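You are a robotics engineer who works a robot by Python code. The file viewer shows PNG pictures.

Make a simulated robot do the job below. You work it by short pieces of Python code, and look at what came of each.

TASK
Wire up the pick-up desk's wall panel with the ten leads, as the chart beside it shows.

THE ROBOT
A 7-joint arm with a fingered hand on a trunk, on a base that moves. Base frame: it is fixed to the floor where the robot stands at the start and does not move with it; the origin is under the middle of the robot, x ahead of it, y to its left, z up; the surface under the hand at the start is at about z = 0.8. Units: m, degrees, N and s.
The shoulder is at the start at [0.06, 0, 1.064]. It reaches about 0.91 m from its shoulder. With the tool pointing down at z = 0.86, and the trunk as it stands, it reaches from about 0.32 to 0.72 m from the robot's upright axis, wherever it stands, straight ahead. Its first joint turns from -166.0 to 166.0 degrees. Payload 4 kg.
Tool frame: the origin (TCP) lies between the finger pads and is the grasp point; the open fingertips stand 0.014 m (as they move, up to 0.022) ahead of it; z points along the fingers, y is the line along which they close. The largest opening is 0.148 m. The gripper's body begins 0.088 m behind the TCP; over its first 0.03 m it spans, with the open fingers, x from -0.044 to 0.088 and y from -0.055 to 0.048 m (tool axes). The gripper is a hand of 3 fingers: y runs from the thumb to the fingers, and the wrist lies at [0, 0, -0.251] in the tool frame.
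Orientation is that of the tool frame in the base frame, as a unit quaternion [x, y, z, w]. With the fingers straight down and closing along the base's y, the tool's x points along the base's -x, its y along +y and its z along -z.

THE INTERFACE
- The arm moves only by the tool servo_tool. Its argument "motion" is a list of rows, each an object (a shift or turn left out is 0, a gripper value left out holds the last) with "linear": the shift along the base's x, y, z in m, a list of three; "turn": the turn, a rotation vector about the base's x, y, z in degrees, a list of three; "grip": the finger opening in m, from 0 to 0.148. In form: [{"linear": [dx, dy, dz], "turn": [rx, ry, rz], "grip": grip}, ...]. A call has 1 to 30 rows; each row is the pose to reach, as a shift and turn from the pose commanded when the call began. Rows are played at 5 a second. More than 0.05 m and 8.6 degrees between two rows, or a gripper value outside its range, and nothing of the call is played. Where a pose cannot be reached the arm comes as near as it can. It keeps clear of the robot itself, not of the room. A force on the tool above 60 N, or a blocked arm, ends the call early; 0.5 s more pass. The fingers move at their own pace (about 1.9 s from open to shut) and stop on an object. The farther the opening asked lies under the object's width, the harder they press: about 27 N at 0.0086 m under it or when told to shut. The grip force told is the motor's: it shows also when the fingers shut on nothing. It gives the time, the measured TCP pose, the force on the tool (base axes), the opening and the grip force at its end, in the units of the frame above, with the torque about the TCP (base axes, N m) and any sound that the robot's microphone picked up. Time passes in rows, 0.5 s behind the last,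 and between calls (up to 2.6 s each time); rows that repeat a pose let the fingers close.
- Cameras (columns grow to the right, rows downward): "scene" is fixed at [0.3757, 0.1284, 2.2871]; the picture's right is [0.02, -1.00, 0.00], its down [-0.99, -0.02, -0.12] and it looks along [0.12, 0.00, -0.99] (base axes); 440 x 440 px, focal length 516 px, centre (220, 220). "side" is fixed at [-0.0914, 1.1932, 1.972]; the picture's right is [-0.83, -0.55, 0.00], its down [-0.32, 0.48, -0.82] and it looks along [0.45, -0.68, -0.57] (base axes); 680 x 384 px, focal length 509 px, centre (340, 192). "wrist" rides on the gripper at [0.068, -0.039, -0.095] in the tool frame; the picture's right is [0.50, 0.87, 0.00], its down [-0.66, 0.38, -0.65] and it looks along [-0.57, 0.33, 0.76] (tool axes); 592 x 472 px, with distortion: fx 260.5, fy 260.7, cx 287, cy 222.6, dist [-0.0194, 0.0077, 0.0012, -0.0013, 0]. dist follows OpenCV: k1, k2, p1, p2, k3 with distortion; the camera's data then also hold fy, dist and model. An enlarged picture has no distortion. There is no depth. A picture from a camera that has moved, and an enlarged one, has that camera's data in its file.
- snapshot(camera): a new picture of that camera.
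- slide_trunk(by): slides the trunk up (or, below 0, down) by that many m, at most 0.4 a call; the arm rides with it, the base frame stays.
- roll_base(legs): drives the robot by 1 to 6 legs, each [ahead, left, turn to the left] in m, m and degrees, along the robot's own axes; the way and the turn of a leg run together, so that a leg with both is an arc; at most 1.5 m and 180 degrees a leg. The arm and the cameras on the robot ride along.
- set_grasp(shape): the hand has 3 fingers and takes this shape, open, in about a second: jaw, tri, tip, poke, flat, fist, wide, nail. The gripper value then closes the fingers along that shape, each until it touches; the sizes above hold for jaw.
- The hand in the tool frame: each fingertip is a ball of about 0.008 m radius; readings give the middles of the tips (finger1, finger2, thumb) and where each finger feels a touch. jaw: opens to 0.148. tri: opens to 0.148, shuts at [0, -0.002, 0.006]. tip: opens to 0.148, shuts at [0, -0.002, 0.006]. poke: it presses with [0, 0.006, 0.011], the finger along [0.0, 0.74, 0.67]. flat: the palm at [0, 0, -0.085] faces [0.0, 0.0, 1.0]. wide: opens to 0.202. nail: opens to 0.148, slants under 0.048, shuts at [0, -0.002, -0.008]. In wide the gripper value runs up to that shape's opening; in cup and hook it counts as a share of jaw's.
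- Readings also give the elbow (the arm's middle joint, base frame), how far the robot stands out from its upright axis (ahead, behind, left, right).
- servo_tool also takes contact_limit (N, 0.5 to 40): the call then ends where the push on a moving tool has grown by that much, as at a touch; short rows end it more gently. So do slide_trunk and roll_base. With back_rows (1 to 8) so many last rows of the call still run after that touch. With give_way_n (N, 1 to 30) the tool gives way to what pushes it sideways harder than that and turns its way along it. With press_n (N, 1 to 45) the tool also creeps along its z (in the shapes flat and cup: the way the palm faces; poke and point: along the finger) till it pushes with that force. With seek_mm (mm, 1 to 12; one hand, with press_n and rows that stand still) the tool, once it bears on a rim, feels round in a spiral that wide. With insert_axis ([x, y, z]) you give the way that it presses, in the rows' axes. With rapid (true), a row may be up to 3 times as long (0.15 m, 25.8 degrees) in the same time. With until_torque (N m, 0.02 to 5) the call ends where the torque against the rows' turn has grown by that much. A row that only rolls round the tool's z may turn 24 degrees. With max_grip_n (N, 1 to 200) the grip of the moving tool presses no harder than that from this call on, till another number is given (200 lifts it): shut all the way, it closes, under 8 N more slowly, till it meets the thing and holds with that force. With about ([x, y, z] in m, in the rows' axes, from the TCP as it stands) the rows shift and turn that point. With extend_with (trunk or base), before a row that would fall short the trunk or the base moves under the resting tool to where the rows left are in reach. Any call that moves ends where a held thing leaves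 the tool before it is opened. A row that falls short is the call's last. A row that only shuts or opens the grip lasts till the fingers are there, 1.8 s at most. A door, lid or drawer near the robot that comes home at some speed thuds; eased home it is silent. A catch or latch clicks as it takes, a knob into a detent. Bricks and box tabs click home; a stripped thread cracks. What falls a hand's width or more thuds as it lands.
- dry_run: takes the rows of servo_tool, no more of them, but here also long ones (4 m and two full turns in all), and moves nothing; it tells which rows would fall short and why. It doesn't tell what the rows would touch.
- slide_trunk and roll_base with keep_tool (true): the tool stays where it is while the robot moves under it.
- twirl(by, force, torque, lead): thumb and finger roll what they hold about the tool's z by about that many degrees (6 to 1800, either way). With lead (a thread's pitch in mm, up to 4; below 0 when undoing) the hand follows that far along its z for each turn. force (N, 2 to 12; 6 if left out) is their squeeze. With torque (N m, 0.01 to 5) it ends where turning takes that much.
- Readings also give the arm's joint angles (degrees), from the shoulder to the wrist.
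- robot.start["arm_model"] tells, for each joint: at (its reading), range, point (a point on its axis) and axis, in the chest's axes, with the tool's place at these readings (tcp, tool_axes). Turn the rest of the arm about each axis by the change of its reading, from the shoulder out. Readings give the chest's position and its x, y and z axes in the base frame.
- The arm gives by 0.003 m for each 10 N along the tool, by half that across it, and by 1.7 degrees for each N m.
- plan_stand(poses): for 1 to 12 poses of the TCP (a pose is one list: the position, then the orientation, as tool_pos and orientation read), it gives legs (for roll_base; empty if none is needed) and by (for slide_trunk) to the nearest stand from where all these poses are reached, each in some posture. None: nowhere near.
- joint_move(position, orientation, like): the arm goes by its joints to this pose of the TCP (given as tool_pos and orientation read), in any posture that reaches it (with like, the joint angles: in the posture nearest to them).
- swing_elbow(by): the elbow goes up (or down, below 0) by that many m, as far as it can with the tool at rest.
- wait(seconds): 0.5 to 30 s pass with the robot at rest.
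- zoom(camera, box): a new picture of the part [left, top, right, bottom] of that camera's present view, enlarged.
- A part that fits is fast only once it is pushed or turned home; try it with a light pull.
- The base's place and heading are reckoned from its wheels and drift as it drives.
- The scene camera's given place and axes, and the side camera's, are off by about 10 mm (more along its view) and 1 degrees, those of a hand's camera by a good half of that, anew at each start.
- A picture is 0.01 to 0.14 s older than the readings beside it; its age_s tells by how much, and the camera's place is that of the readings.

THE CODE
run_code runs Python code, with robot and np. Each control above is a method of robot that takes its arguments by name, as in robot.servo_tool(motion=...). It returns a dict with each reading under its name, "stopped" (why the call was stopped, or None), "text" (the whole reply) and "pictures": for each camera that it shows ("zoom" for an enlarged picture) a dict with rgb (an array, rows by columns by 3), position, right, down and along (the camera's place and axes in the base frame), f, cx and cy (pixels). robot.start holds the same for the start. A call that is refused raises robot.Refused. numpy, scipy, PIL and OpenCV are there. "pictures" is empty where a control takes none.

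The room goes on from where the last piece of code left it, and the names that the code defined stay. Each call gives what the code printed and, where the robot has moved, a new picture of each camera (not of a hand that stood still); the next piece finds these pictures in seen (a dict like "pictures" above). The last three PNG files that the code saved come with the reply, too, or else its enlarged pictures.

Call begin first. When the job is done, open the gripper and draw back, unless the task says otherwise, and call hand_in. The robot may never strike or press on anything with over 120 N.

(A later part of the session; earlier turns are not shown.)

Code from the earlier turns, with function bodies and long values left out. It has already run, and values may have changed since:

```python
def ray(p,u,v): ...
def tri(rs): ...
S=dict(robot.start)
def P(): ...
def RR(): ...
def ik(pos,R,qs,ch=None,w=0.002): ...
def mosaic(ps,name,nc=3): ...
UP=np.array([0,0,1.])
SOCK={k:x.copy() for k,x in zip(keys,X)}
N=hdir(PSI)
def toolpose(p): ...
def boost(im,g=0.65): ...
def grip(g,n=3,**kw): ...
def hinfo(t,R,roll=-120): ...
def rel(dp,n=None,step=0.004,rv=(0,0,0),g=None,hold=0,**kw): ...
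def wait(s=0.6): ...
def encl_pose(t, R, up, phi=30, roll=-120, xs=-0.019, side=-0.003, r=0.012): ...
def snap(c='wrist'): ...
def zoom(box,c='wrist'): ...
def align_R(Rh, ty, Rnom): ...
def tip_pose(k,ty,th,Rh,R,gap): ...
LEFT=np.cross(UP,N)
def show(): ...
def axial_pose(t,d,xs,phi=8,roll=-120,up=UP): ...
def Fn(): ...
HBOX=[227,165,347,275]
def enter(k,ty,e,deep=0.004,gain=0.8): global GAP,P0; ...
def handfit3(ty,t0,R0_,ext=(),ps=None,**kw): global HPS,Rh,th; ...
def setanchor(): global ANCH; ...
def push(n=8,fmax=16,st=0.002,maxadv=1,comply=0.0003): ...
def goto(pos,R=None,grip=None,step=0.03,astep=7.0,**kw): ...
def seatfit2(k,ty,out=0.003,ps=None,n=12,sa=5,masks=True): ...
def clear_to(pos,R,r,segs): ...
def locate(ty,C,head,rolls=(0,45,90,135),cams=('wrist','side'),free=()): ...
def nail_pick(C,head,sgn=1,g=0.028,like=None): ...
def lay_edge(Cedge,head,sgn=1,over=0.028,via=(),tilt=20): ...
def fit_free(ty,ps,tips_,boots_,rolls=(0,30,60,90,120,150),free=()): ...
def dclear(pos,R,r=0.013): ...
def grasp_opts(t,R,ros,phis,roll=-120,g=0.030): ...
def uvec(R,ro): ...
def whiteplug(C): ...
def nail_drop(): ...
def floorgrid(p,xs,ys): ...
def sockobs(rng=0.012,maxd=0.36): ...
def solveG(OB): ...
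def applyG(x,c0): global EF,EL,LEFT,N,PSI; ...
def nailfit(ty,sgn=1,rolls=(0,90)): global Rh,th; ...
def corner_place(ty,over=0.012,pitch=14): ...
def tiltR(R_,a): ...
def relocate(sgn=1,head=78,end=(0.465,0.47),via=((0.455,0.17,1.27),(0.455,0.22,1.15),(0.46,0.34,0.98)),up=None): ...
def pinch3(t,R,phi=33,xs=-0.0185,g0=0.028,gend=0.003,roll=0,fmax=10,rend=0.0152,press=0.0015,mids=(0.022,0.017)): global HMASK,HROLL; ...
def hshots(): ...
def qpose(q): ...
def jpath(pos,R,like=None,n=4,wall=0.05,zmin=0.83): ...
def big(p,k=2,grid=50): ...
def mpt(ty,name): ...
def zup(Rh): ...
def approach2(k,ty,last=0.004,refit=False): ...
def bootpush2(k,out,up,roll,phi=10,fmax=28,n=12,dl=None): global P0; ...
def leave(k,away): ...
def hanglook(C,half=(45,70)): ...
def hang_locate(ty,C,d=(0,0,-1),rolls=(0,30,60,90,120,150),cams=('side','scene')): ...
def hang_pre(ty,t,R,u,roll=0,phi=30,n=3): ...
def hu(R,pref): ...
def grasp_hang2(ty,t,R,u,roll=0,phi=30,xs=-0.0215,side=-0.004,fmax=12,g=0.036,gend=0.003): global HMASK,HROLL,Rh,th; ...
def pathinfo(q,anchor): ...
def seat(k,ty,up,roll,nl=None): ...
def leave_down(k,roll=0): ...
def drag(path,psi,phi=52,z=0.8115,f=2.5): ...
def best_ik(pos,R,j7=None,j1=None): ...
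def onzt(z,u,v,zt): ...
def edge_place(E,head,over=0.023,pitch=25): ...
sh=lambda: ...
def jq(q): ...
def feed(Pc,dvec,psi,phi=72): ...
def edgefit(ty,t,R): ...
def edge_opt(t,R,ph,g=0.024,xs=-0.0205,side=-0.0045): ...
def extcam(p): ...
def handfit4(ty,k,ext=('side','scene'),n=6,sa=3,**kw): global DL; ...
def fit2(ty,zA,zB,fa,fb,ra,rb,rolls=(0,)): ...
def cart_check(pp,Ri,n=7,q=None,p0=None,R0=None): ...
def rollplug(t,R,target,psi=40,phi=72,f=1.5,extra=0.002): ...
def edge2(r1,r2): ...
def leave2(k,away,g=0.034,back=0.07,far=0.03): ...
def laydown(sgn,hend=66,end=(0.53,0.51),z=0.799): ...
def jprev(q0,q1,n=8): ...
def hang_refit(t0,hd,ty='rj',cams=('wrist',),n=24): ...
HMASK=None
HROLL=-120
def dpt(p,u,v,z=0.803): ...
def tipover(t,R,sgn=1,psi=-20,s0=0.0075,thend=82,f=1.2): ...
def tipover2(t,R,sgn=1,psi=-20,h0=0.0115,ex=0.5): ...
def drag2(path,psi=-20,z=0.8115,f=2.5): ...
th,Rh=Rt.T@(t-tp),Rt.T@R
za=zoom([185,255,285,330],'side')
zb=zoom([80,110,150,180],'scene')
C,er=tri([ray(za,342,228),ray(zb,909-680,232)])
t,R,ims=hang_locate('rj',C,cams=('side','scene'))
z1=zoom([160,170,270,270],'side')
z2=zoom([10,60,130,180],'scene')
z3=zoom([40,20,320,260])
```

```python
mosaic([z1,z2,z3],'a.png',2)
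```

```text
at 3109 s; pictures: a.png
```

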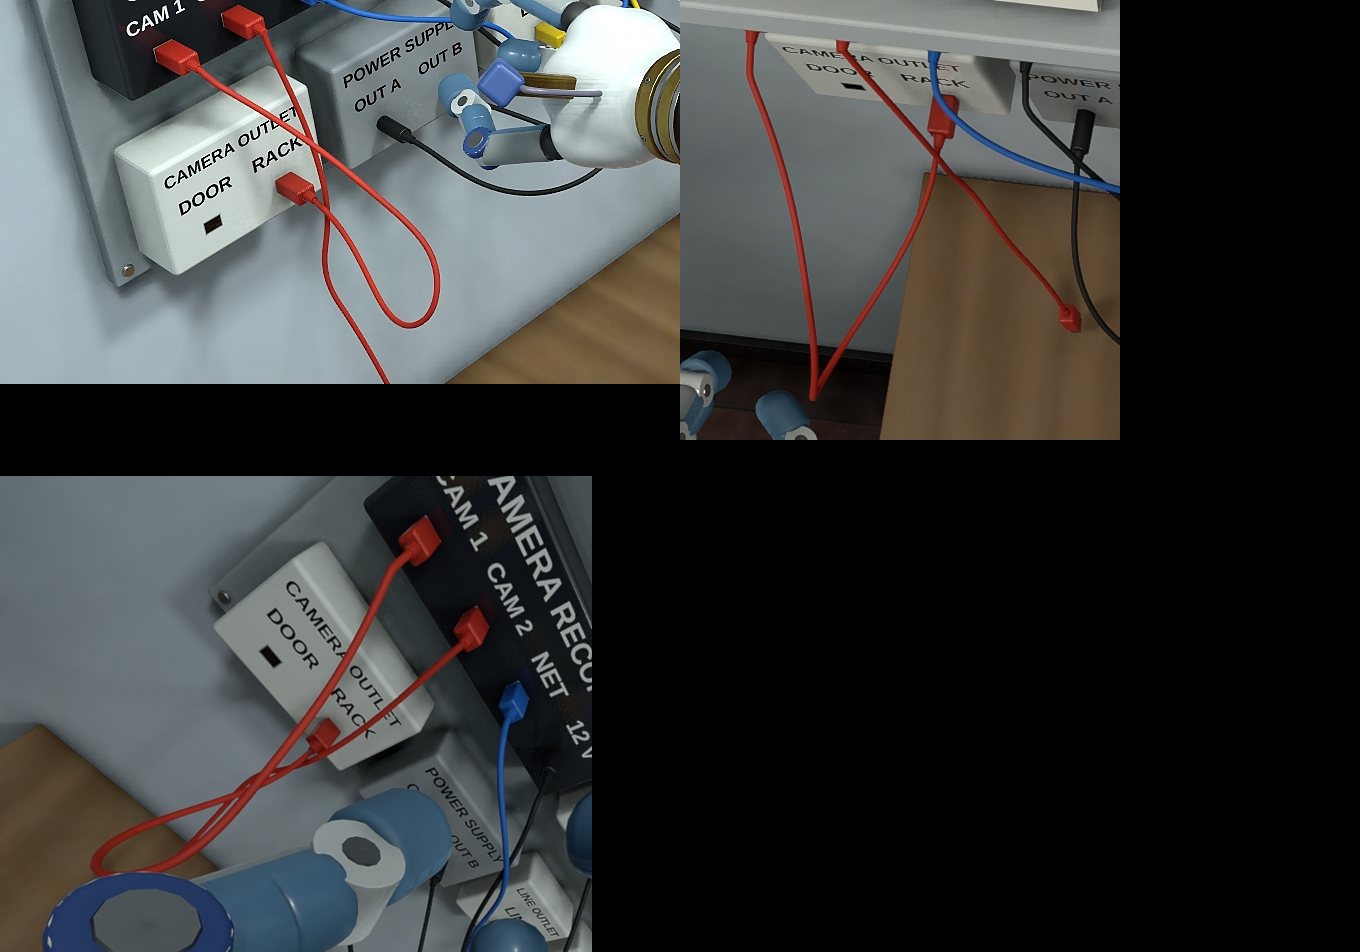

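```python
u=R[:,1].copy()
if u@N>0: u=-u
gp,gR=encl_pose(t,R,u,27,-120,xs=-0.019,side=-0.004)
qg,e_,a_=ik(gp,gR,[0,62,0,68,0,25,-130]); print(gp,qg.round(0),e_)
mid=np.array([0.54,0.44,0.93]); qm,e_,a_=ik(mid,gR,qg); print(qm.round(0),e_)
qa=np.array(S['joint angles']); print('to mid'); jprev(qa,qm)
print('in'); cart_check(gp,gR,4,qm,mid,gR)
pa=np.array([0.66,0.45,0.92]); qa2=cart_check(pa,gR,2,qg,gp,gR)
Rn=axial_pose(SOCK['DOOR'],N,0,20,-120,LEFT)[1]; pb=np.array([0.68,0.53,0.97])
qb,e_,a_=ik(pb,Rn,[-30,60,0,95,50,-75,-70]); print(e_); jprev(qa2,qb)
qc=cart_check(np.array([0.70,0.61,1.0]),Rn,3,qb,pb,Rn); qd=cart_check(np.array([0.71,0.60,1.134]),Rn,3,qc,np.array([0.70,0.61,1.0]),Rn)
```

```text
[0.7592 0.4525 0.8469] [ -11.   59.   -5.   71.    3.   23. -117.] 1.4997875659296709e-06
[ -11.   21.   -5.  127.    2.    5. -118.] 6.915475054529484e-06
to mid
[-88. -22. -46. 117. -99.  48. 154.] tcp [0.575 0.512 1.353] cam [0.5   0.59  1.412] w [0.332 0.545 1.406]
[-77. -16. -40. 118. -85.  42. 115.] tcp [0.568 0.516 1.293] cam [0.491 0.607 1.323] w [0.338 0.553 1.387]
[-66.  -9. -34. 120. -70.  36.  76.] tcp [0.562 0.517 1.227] cam [0.47  0.598 1.238] w [0.353 0.556 1.361]
[-55.  -3. -28. 121. -56.  30.  37.] tcp [0.557 0.515 1.159] cam [0.446 0.569 1.169] w [0.373 0.55  1.327]
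[-44.   3. -23. 123. -41.  23.  -2.] tcp [0.552 0.507 1.094] cam [0.433 0.527 1.117] w [0.394 0.536 1.287]
[-33.   9. -17. 124. -27.  17. -41.] tcp [0.549 0.493 1.034] cam [0.433 0.478 1.074] w [0.412 0.512 1.244]
[-22.  15. -11. 125. -12.  11. -80.] tcp [0.546 0.471 0.98 ] cam [0.444 0.427 1.034] w [0.424 0.481 1.199]
[ -11.   21.   -5.  127.    2.    5. -118.] tcp [0.54 0.44 0.93] cam [0.459 0.376 0.997] w [0.427 0.446 1.154]
in
[ -11.   21.   -5.  127.    2.    5. -118.] 0.0 w [0.43 0.45 1.15] c [0.46 0.38 1.  ]
[ -11.   34.   -4.  112.    3.    8. -118.] 0.0 w [0.5  0.45 1.13] c [0.53 0.38 0.97]
[ -11.   46.   -4.   94.    3.   14. -118.] 0.0 w [0.57 0.45 1.1 ] c [0.6  0.38 0.94]
[ -10.   59.   -4.   71.    3.   23. -117.] 0.0 w [0.65 0.46 1.07] c [0.68 0.39 0.91]
[ -11.   59.   -5.   71.    3.   23. -117.] 0.0 w [0.65 0.46 1.07] c [0.68 0.39 0.91]
[ -12.   37.   -5.  100.    3.   16. -118.] 0.0 w [0.55 0.46 1.14] c [0.58 0.39 0.99]
2.4104350764050287e-06
[ -12.   37.   -5.  100.    3.   16. -118.] tcp [0.66 0.45 0.92] cam [0.579 0.386 0.987] w [0.547 0.456 1.144]
[ -14.   40.   -4.  101.   10.    2. -108.] tcp [0.696 0.494 0.918] cam [0.594 0.438 0.957] w [0.544 0.486 1.118]
[-17.  43.  -2. 102.  17. -12. -98.] tcp [0.722 0.526 0.922] cam [0.606 0.486 0.934] w [0.537 0.516 1.091]
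[-19.  46.  -0. 102.  25. -26. -88.] tcp [0.738 0.544 0.93 ] cam [0.617 0.528 0.917] w [0.527 0.545 1.066]
[-22.  48.   1. 103.  32. -41. -78.] tcp [0.742 0.551 0.939] cam [0.624 0.562 0.906] w [0.514 0.573 1.041]
[-24.  51.   3. 104.  40. -55. -68.] tcp [0.734 0.548 0.948] cam [0.627 0.586 0.9  ] w [0.498 0.6   1.016]
[-27.  54.   4. 104.  47. -69. -58.] tcp [0.713 0.54  0.958] cam [0.625 0.601 0.899] w [0.479 0.624 0.993]
[-29.  57.   6. 105.  54. -83. -48.] tcp [0.68 0.53 0.97] cam [0.614 0.609 0.902] w [0.458 0.647 0.97 ]
[-29.  57.   6. 105.  54. -83. -48.] 0.0 w [0.46 0.65 0.97] c [0.61 0.61 0.9 ]
[-32.  57.   8.  99.  58. -82. -54.] 0.0 w [0.47 0.69 0.98] c [0.62 0.65 0.92]
[-34.  58.  10.  92.  61. -82. -60.] 0.0 w [0.48 0.73 1.  ] c [0.63 0.69 0.93]
[-34.  58.  10.  92.  61. -82. -60.] 0.0 w [0.48 0.73 1.  ] c [0.63 0.69 0.93]
[-33.  49.  10.  95.  62. -79. -66.] 0.0 w [0.48 0.72 1.07] c [0.64 0.68 1.  ]
[-32.  42.  11.  95.  64. -75. -73.] 0.0 w [0.49 0.72 1.13] c [0.64 0.68 1.07]
at 3109 s; pictures: none, as the robot has not moved
```

```python
mid=np.array([0.50,0.44,0.93]); qm,e_,a_=ik(mid,gR,qg)
qi=qa+(qm-qa)*0.25; pi_,Ri_=qpose(qi); pi_=pi_-N*0.04; qi,e_,a_=ik(pi_,Ri_,qi); print(pi_,qi.round(0))
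jpath(pi_,Ri_,like=qi,n=2); jpath(mid,gR,like=qm,n=4)
goto(gp+u*0.12+UP*0.01,gR,step=0.015,grip=0.036,contact_limit=4); show()
goto(gp+u*0.033,gR,step=0.008,contact_limit=3); wait(1.0); show(); print(S['joint angles'])
t,R,ims=hang_refit(t,87,cams=('wrist','side'),n=10); mosaic(ims,'a.png',2)
```

```text
[0.5166 0.5231 1.2324] [-69. -18. -30. 127. -76.  43.  89.]
jpath [-66.8, -17.9, -28.0, 126.6, -74.8, 42.2, 88.3] 0.232 1.19
jpath [-9.8, 17.1, -3.4, 134.6, -14.7, 1.8, -102.3] 0.286 0.902
t 3123.6 pos [0.6407, 0.4585, 0.8574] F(n,l,u) [ 0.6 -0.   0.5] gap 0.0363 gf 0.1 r [26.  26.8 26.4] touch ---
t 3128.5 pos [0.7256, 0.454, 0.847] F(n,l,u) [0.1 0.2 0. ] gap 0.0363 gf 0.0 r [26.  26.8 26.4] touch ---
[-5.8, 54.0, 3.7, 82.2, -16.1, 17.7, -101.9]
hang [0.7623 0.4534 0.8271] [-0.011 -0.002 -1.   ] [(0.49, 88), (0.49, 88), (0.48, 88), (0.35, 43)]
at 3129 s; pictures: scene, wrist, side, a.png
```

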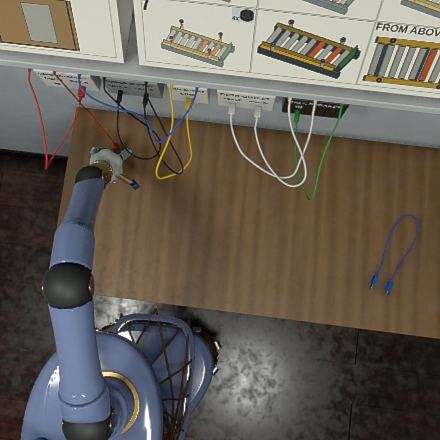

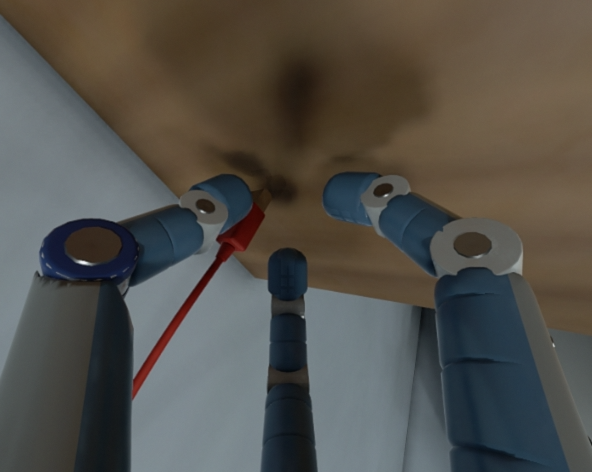

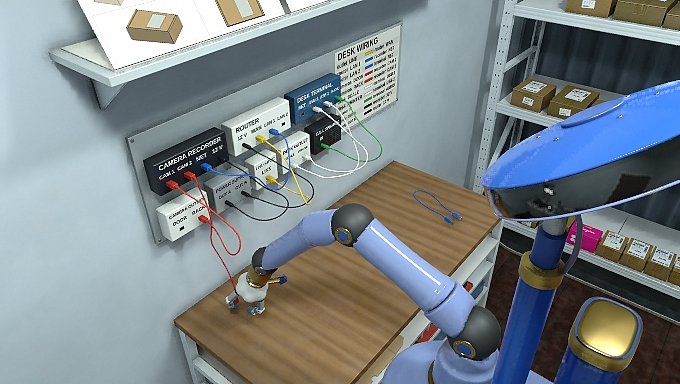

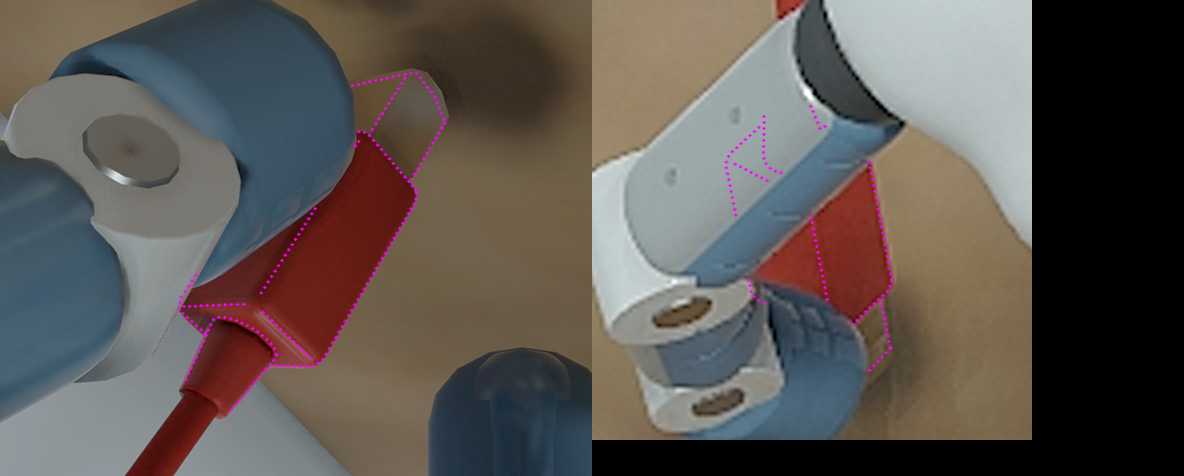

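```python
def grasp_hang3(t,R,u,roll=-120,phi=27,xs=-0.019,side=-0.005,steps=(0.024,0.018,0.014),gend=0.010):
    global th,Rh,HMASK,HROLL
    gp,gR=encl_pose(t,R,u,phi,roll,xs=xs,side=side)
    goto(gp+u*0.028,gR,step=0.008,grip=0.036,max_grip_n=200); wait(0.5); goto(gp,gR,step=0.004,contact_limit=4); wait(1.0)
    if np.linalg.norm(P()-gp)>0.0015 and not S['stopped']: goto(gp,gR); wait(0.5)
    tp,Rt=toolpose(snap()); th,Rh=Rt.T@(t-tp),Rt.T@R; HMASK=None; HROLL=roll; print(hinfo(th,Rh,roll))
    ims=[boost(zoom(HBOX)['rgb'])]
    for g in steps: grip(g,3,max_grip_n=6); wait(0.5); show()
    grip(gend,4,max_grip_n=8); wait(1); show(); wait(4); show()
    return gp,gR,ims
u=R[:,1].copy()
if u@N>0: u=-u
gp,gR,ims=grasp_hang3(t,R,u)
r=handfit3('rj',th,Rh,ext=('side',),n=8,sa=5,st=0.0015); mosaic(ims+r,'a.png',3)
```

```text
front(fwd,left,up) [18.53 -1.73  5.3 ] yaw,tilt,roll [-0.  27.  90.2]
t 3134.4 pos [0.7589, 0.4528, 0.8476] F(n,l,u) [ 0.2 -0.1 -0.1] gap 0.0238 gf 0.0 r [19.3 20.  18.9] touch ---
t 3136.1 pos [0.7589, 0.4528, 0.8476] F(n,l,u) [0.  0.1 0.4] gap 0.0184 gf 2.9 r [13.3 14.  15.6] touch XXX
t 3137.4 pos [0.7589, 0.4528, 0.8476] F(n,l,u) [0.1 0.1 0.1] gap 0.0169 gf 5.8 r [13.8 12.  15. ] touch XXX
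t 3139.4 pos [0.7589, 0.4528, 0.8476] F(n,l,u) [-0.1 -0.1  0.3] gap 0.0162 gf 7.9 r [11.9 12.4 15. ] touch XXX
t 3143.4 pos [0.7589, 0.4528, 0.8476] F(n,l,u) [-0.1  0.1 -0.1] gap 0.0163 gf 7.5 r [12.3 12.4 15. ] touch XXX
    front(fwd,left,up) [22.09 -0.42  2.2 ] yaw,tilt,roll [ 0.4 19.3 92.1] 0.4 [array([0. , 0.9])]
    front(fwd,left,up) [21.31 -0.11  3.76] yaw,tilt,roll [ 1.  23.6 85.9] 0.37 [array([0.2, 0.8])]
    front(fwd,left,up) [20.1   0.47  2.48] yaw,tilt,roll [ 6.6 22.8 97. ] 0.36 [array([-1.5,  0.8])]
at 3143 s; pictures: scene, wrist, side, a.png
```

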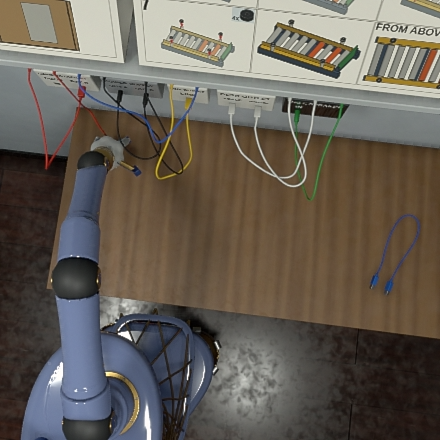

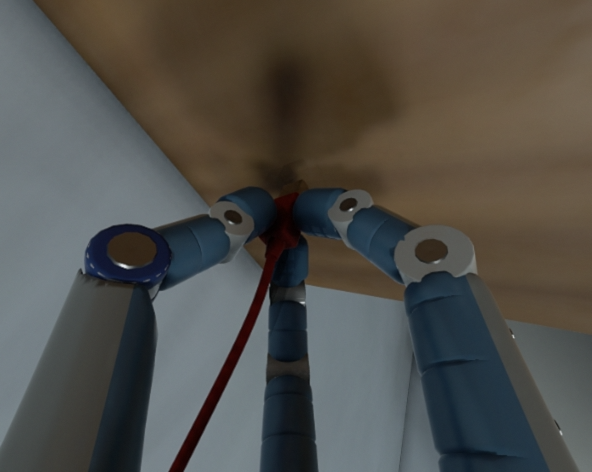

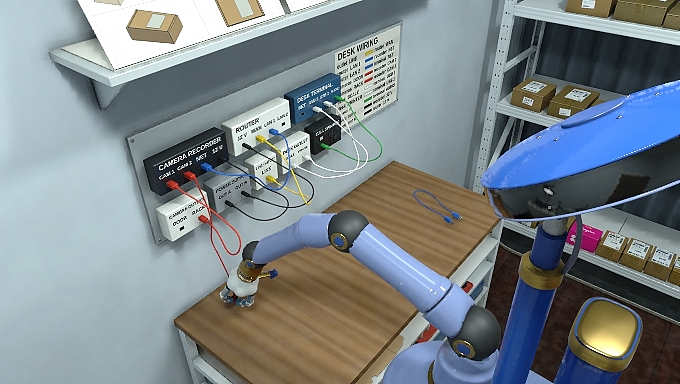

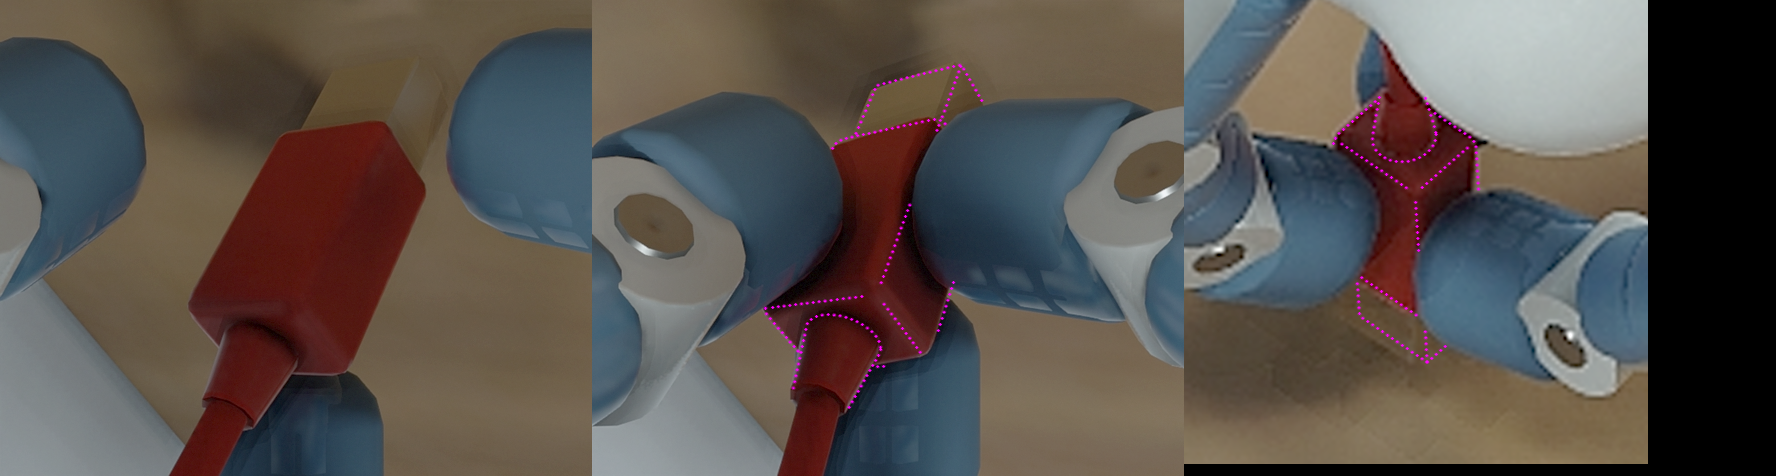

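```python
k='DOOR'; setanchor()
goto(np.array([0.72,0.455,0.895]),gR,step=0.008,contact_limit=3); show()
goto(np.array([0.675,0.455,0.94]),gR,step=0.008,contact_limit=3); show()
Rn=axial_pose(SOCK[k],N,0,20,-120,LEFT)[1]; Ri=align_R(Rh,'rj',Rn); pb=np.array([0.705,0.53,0.99])
qb,e_,a_=ik(pb,Ri,[-30,60,0,95,50,-75,-60]); qa=np.array(S['joint angles']); jprev(qa,qb,6)
qh=qa+(qb-qa)*0.5; ph,Rh_=qpose(qh); jpath(ph,Rh_,like=qh,n=4); wait(0.5); show()
```

```text
t 3146.6 pos [0.7221, 0.4552, 0.8953] F(n,l,u) [ 0.1 -0.8  0.2] gap 0.0163 gf 7.7 r [12.3 12.4 14. ] touch XXX
t 3149.6 pos [0.6746, 0.4555, 0.9411] F(n,l,u) [-0.6 -0.3  0.1] gap 0.0163 gf 7.9 r [12.3 12.4 14. ] touch XXX
[  -3.   37.    6.   96.  -14.   22. -106.] tcp [0.674 0.453 0.94 ] cam [0.596 0.388 1.008] w [0.564 0.457 1.165]
[ -9.  41.   6.  97.  -0.   2. -95.] tcp [0.721 0.53  0.938] cam [0.616 0.47  0.965] w [0.559 0.498 1.128]
[-14.  45.   5.  98.  13. -18. -84.] tcp [0.753 0.57  0.949] cam [0.634 0.538 0.939] w [0.548 0.539 1.091]
[-19.  48.   4.  99.  27. -39. -73.] tcp [0.764 0.576 0.962] cam [0.647 0.584 0.924] w [0.531 0.577 1.055]
[-25.  52.   4. 100.  40. -59. -63.] tcp [0.749 0.557 0.974] cam [0.651 0.605 0.918] w [0.509 0.613 1.019]
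[-30.  56.   3. 101.  54. -79. -52.] tcp [0.705 0.53  0.99 ] cam [0.638 0.606 0.919] w [0.481 0.644 0.985]
jpath [-17.3, 46.5, 3.6, 98.3, 18.6, -28.3, -77.0] 0.05 0.907
t 3153.6 pos [0.7618, 0.5768, 0.9548] F(n,l,u) [ 0.2 -0.3  0. ] gap 0.0167 gf 5.4 r [13.3 12.7 14.9] touch XXX
at 3154 s; pictures: scene, wrist, side
```

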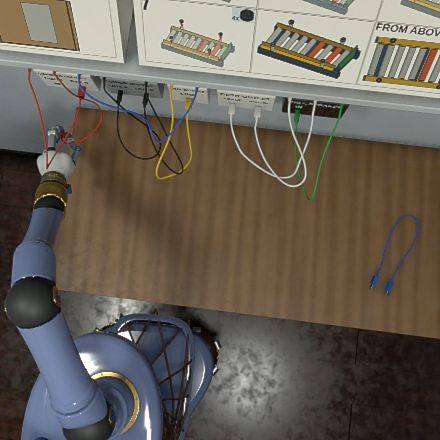

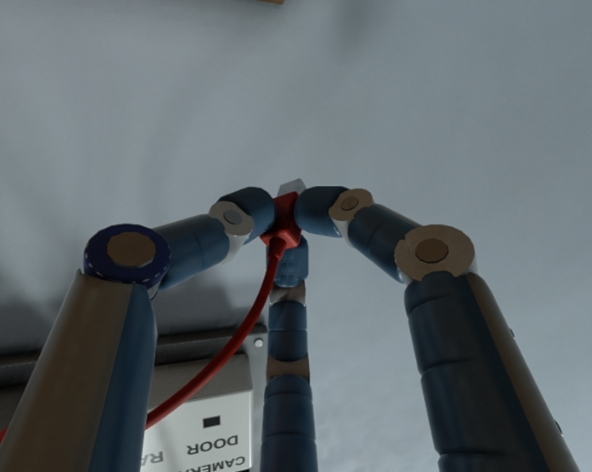

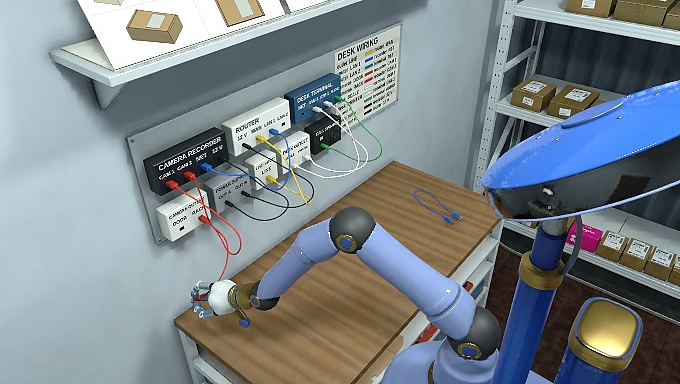

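```python
pb=np.array([0.715,0.595,0.99]); qb,e_,a_=ik(pb,Ri,qb); jprev(np.array(S['joint angles']),qb,4)
jpath(pb,Ri,like=qb,n=4,wall=0.03); wait(0.5); show()
goto(np.array([0.715,0.61,1.06]),Ri,step=0.008,contact_limit=3); show()
goto(np.array([0.72,0.60,1.134]),Ri,step=0.008,contact_limit=3); wait(1); show()
```

```text
[-17.  46.   4.  98.  19. -28. -77.] tcp [0.761 0.576 0.956] cam [0.641 0.563 0.931] w [0.54  0.558 1.073]
[-23.  51.   4.  96.  32. -45. -71.] tcp [0.772 0.598 0.975] cam [0.66  0.617 0.927] w [0.531 0.61  1.045]
[-29.  55.   5.  93.  45. -62. -65.] tcp [0.757 0.601 0.986] cam [0.663 0.651 0.924] w [0.515 0.661 1.015]
[-34.  60.   6.  91.  59. -80. -60.] tcp [0.715 0.595 0.99 ] cam [0.648 0.671 0.919] w [0.491 0.709 0.985]
jpath [-34.6, 59.7, 5.2, 91.1, 59.1, -79.2, -59.3] 0.045 0.899
t 3157.8 pos [0.7167, 0.5951, 0.9891] F(n,l,u) [ 0.1 -0.  -0.4] gap 0.0178 gf 7.0 r [12.4 13.3 14.9] touch XXX
t 3161.2 pos [0.7143, 0.6107, 1.0607] F(n,l,u) [ 0.1 -0.3  0. ] gap 0.0178 gf 7.0 r [12.4 13.3 14.9] touch XXX
t 3165.5 pos [0.72, 0.5983, 1.1348] F(n,l,u) [ 0.3  0.  -0. ] gap 0.0178 gf 6.8 r [12.4 13.3 14.9] touch XXX
at 3166 s; pictures: scene, wrist, side
```

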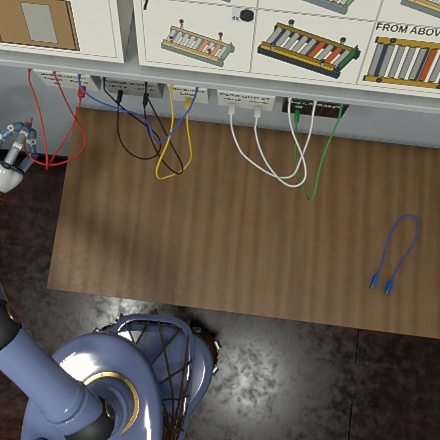

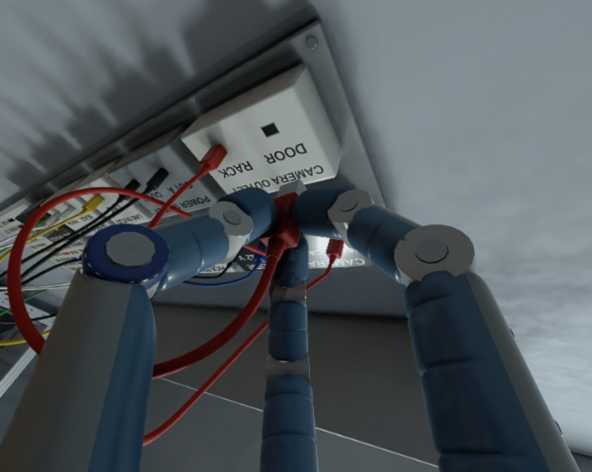

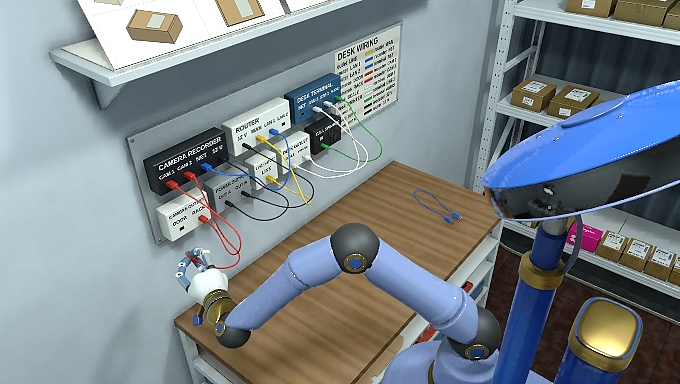

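```python
pp=tip_pose(k,'rj',th,Rh,Ri,0.045); goto(pp,Ri,step=0.006,contact_limit=3); wait(1); show()
r=handfit4('rj',k,ext=('side','scene'),n=8); mosaic(r,'a.png',3)
```

```text
t 3169.7 pos [0.7542, 0.5434, 1.1338] F(n,l,u) [ 0.4  0.5 -0. ] gap 0.0178 gf 6.9 r [12.4 13.3 14.5] touch XXX
DL [0. 0. 0.] ['DOOR']
    front(fwd,left,up) [21.35  0.42  0.82] yaw,tilt,roll [-0.9 13.2 88.5] 0.43 [array([1.5, 0.3]), array([0.6, 2.2])]
    front(fwd,left,up) [21.37  0.43  0.82] yaw,tilt,roll [-0.9 13.2 88.6] 0.43 [array([1.5, 0.3]), array([0.6, 2.2])]
    front(fwd,left,up) [21.61  0.39  0.76] yaw,tilt,roll [-0.4 13.5 89.6] 0.43 [array([ 1.4, -0. ]), array([0.7, 1.9])]
at 3170 s; pictures: scene, wrist, side, a.png
```

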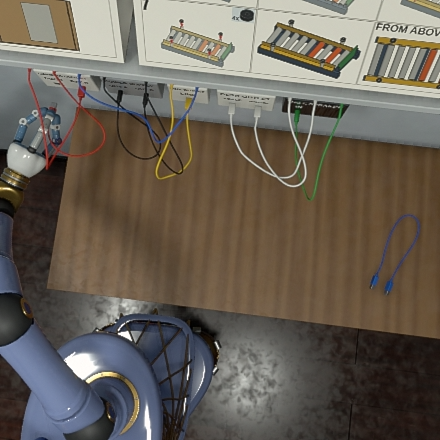

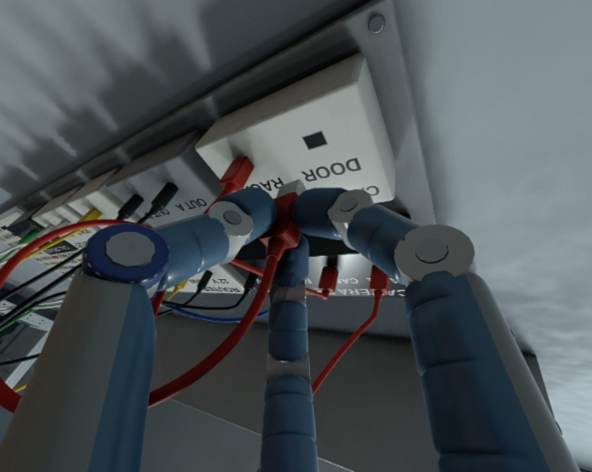

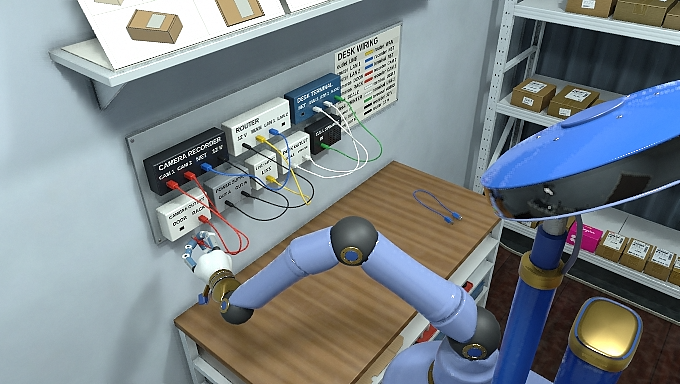

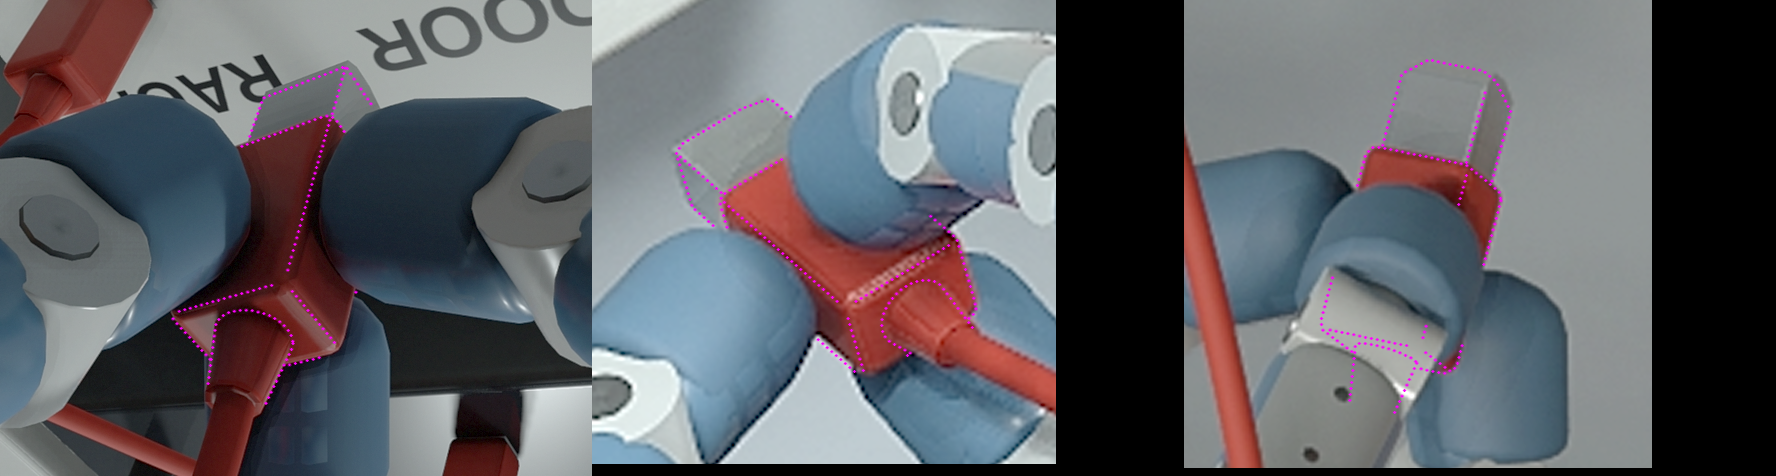

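```python
setanchor()
Ri=align_R(Rh,'rj',RR()); pp=tip_pose(k,'rj',th,Rh,Ri,0.03); goto(pp,Ri,step=0.005,astep=2,contact_limit=4); wait(1); show()
r=handfit4('rj',k,ext=('side','scene')); setanchor()
e,ims=approach2(k,'rj',last=0.005); show(); mosaic(r+ims,'a.png',2)
```

```text
t 3172.0 pos [0.7697, 0.5403, 1.1342] F(n,l,u) [-0.1  0.  -0.1] gap 0.0167 gf 5.4 r [12.4 13.3 14.7] touch XXX
DL [0. 0. 0.] ['DOOR']
    front(fwd,left,up) [21.2   0.73  1.46] yaw,tilt,roll [-1.9 14.2 88. ] 0.4 [array([0.6, 0.2]), array([-0.3,  1.6])]
    front(fwd,left,up) [21.37  0.73  1.16] yaw,tilt,roll [-1.7 13.7 89.4] 0.38 [array([ 1. , -0.1]), array([0.1, 1.5])]
    front(fwd,left,up) [21.39  0.74  1.12] yaw,tilt,roll [-1.7 13.6 89.6] 0.38 [array([ 1. , -0.1]), array([0.2, 1.5])]
DOOR: cam [0.5 1.3 0.3] [] 1.04 | err n,l,u [15.55 -0.6   1.35] | plug ypr [0.2 0.  0. ] | fit 0.00 front(fwd,left,up) [21.2   0.73  1.46] yaw,tilt,roll [-1.9 14.2 88. ] gap 0.0167
DOOR: cam [ 1.3  1.1 -1.3] [] 0.78 | err n,l,u [ 4.73  0.33 -0.47] | plug ypr [ 0.2  0.1 -0.1] | fit 0.00 front(fwd,left,up) [21.2   0.73  1.46] yaw,tilt,roll [-1.9 14.2 88. ] gap 0.0167
t 3175.8 pos [0.7937, 0.5344, 1.1375] F(n,l,u) [ 0.  -0.2 -0.2] gap 0.0167 gf 5.6 r [12.8 13.3 14.7] touch XXX
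at 3176 s; pictures: scene, wrist, side, a.png
```

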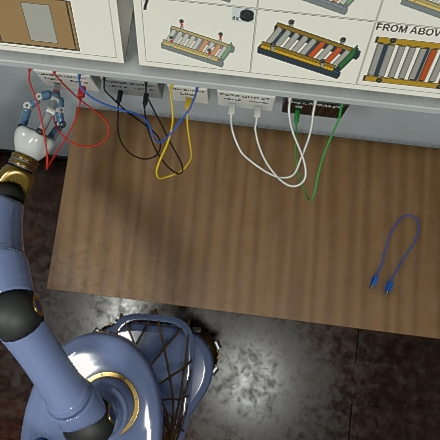

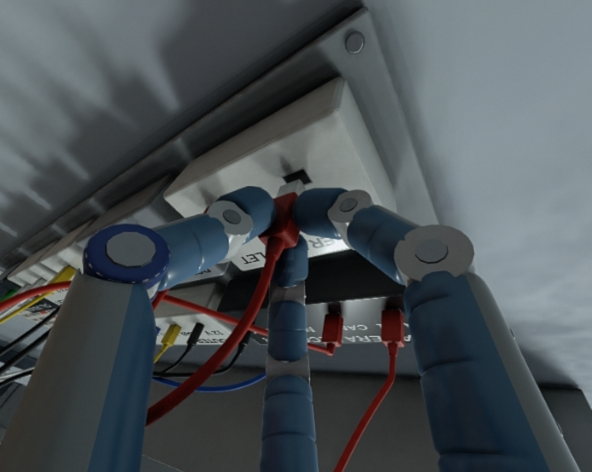

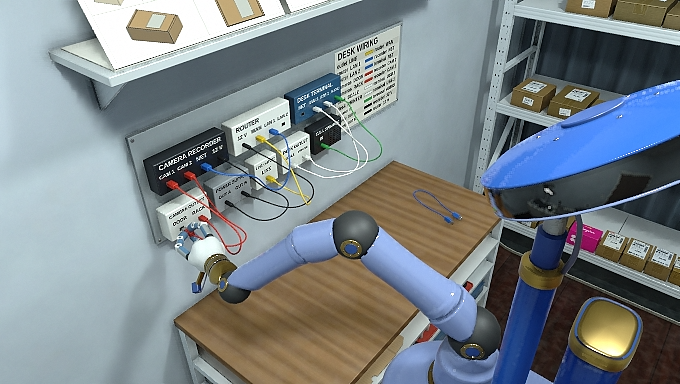

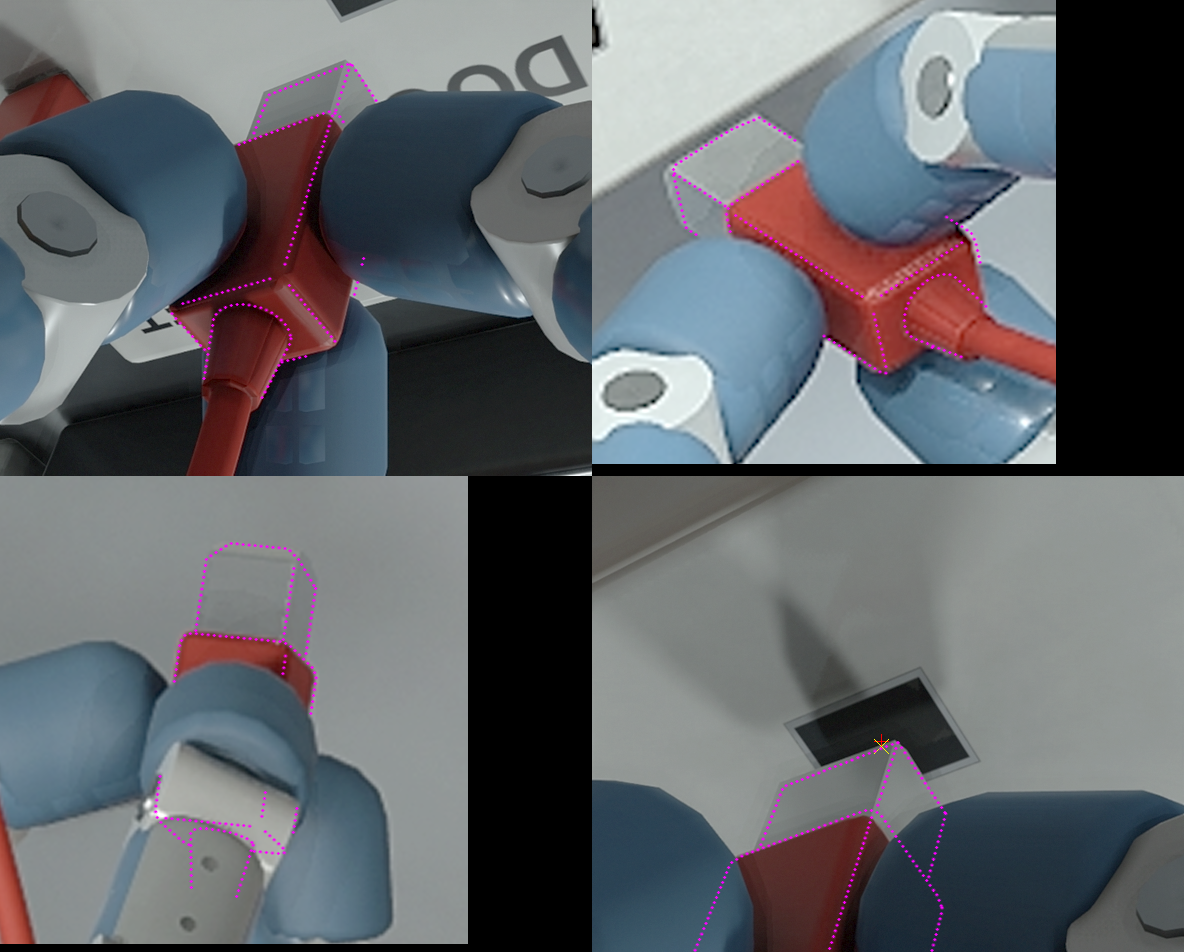

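```python
ok=enter(k,'rj',e)
z=zoom(HBOX); mosaic([boost(z['rgb'])],'a.png',1)
```

```text
t 3179.4 pos [0.8016, 0.5344, 1.1367] F(n,l,u) [-1.4  0.  -0.2] gap 0.0164 gf 5.3 r [11.9 12.2 14.7] touch XXX
adv 3.0
at 3179 s; pictures: scene, wrist, side, a.png
```

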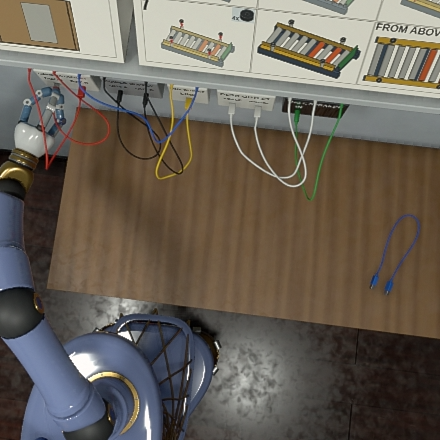

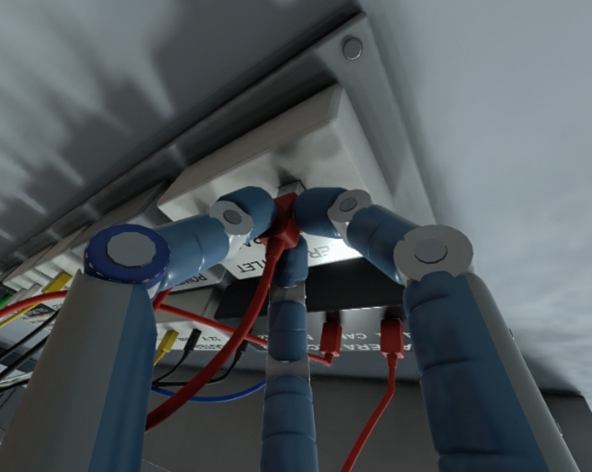

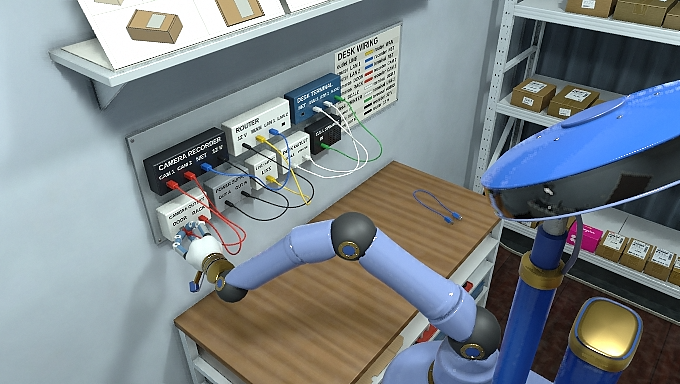

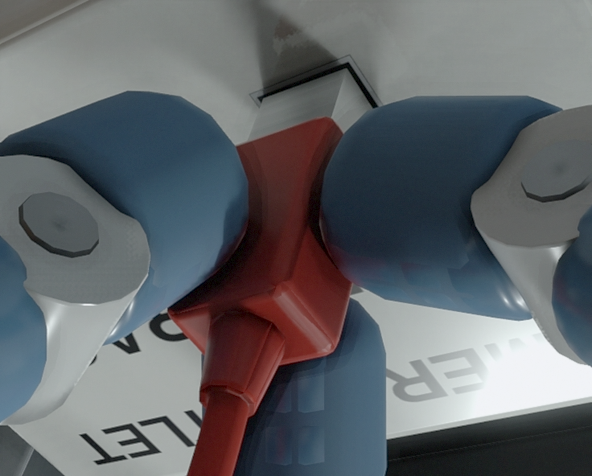

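```python
got=push(8,fmax=8.0,maxadv=0.0125); print(got)
rel(-N*0.003,step=0.0015,hold=1); wait(0.5); show()
grip(0.026,3,max_grip_n=200); show()
rel(-N*0.008,step=0.003); grip(0.032,2); wait(0.5); show()
gp,gR=axial_pose(SOCK[k],N,-0.042,12,-120,LEFT)
goto(gp,gR,step=0.004,astep=4,contact_limit=3); wait(0.6); show()
t,R,ims=seatfit2(k,'rj',out=0.004); mosaic(ims,'a.png',2)
```

```text
adv 4.5 [-3.3  0.3 -0.6] gap 0.0168  
    adv 5.2 [-3.  -0.4 -0.3] gap 0.0167  
    adv 6.8 [-4.1  0.3 -0.2] gap 0.0169  
    adv 8.7 [-7.1 -0.1 -0.3] gap 0.0172  
    adv 10.5 [-9.2  0.  -0.7] gap 0.0175  
False
t 3186.8 pos [0.8074, 0.5331, 1.1361] F(n,l,u) [-3.7  0.2  0. ] gap 0.0175 gf 8.0 r [11.2 13.1 14. ] touch XXX
t 3188.3 pos [0.8097, 0.5323, 1.1358] F(n,l,u) [-1.2  0.2 -0. ] gap 0.0254 gf 0.0 r [21.1 20.  20.9] touch ---
t 3190.6 pos [0.8014, 0.5328, 1.1362] F(n,l,u) [-0.4 -0.2 -0.2] gap 0.0316 gf 0.0 r [23.9 24.  24.7] touch ---
t 3192.4 pos [0.7858, 0.5339, 1.1343] F(n,l,u) [-0.2  0.2  0.1] gap 0.0316 gf 0.0 r [23.9 24.  24.7] touch ---
cam [ 0.2  0.1 -0.2] ['DOOR'] 0.56
DOOR: out 4.9 mm, ypr [ 2.5 -1.3  0.9], score 0.40 [array([-0. , -0.1]), array([-0., -0.])]
DOOR: out 4.9 mm, ypr [ 2.5 -1.2  0.9], score 0.40 [array([-0. , -0.1]), array([-0., -0.])]
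at 3192 s; pictures: scene, wrist, side, a.png
```

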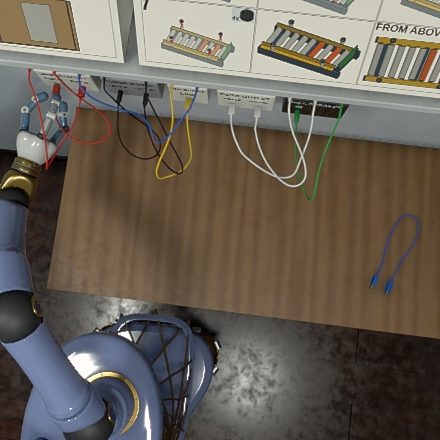

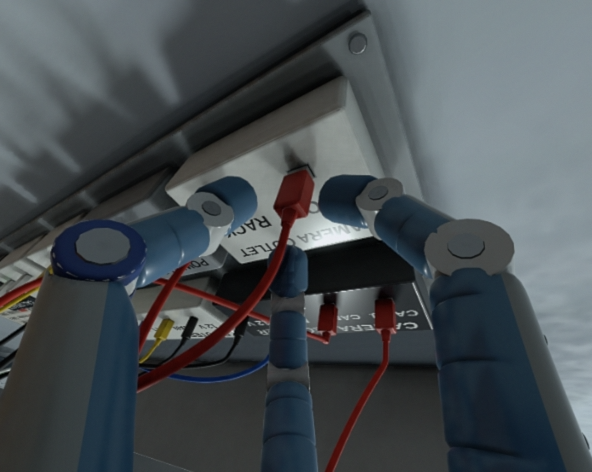

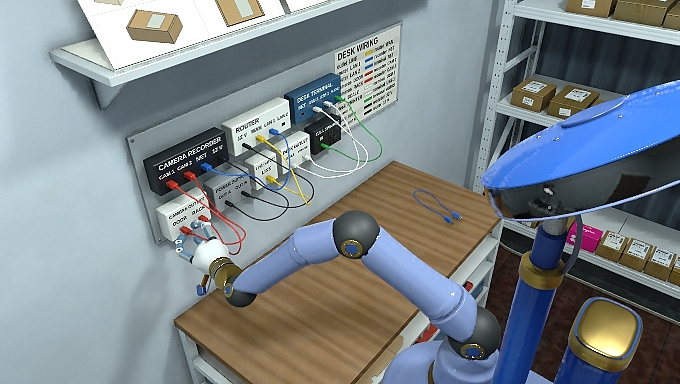

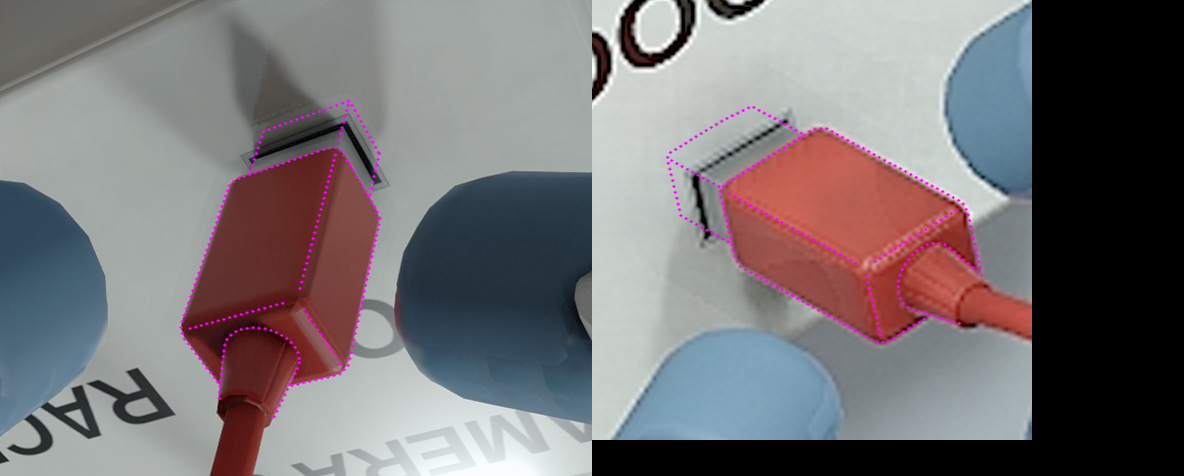

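```python
got=bootpush2(k,0.0049,LEFT,-120); print(got); show()
```

```text
t 3198.5 pos [0.7909, 0.5335, 1.1345] F(n,l,u) [-2.4  1.6  0. ] gap 0.0091 gf 8.2 r [ 8.6 11.5  9.6] touch XXX
    adv -1.1 [-6.8  0.4  0.8] gap 0.0092  
    adv -0.7 [-8.6  0.3  0.6] gap 0.0089  
    adv 0.8 [-11.5   1.2   0.9] gap 0.0096  
    adv 2.8 [-9.   0.9  0.9] gap 0.0096 SNAP 
    adv 5.9 [-11.7   1.3   0.6] gap 0.0097  
    adv 6.3 [-14.5   0.8   0.1] gap 0.0098  
True
t 3205.7 pos [0.7975, 0.5355, 1.1363] F(n,l,u) [-14.5   0.8   0.1] gap 0.0098 gf 7.6 r [ 8.5 12.4  9.6] touch XXX
at 3206 s; pictures: scene, wrist, side, 4348_zoom.png
```

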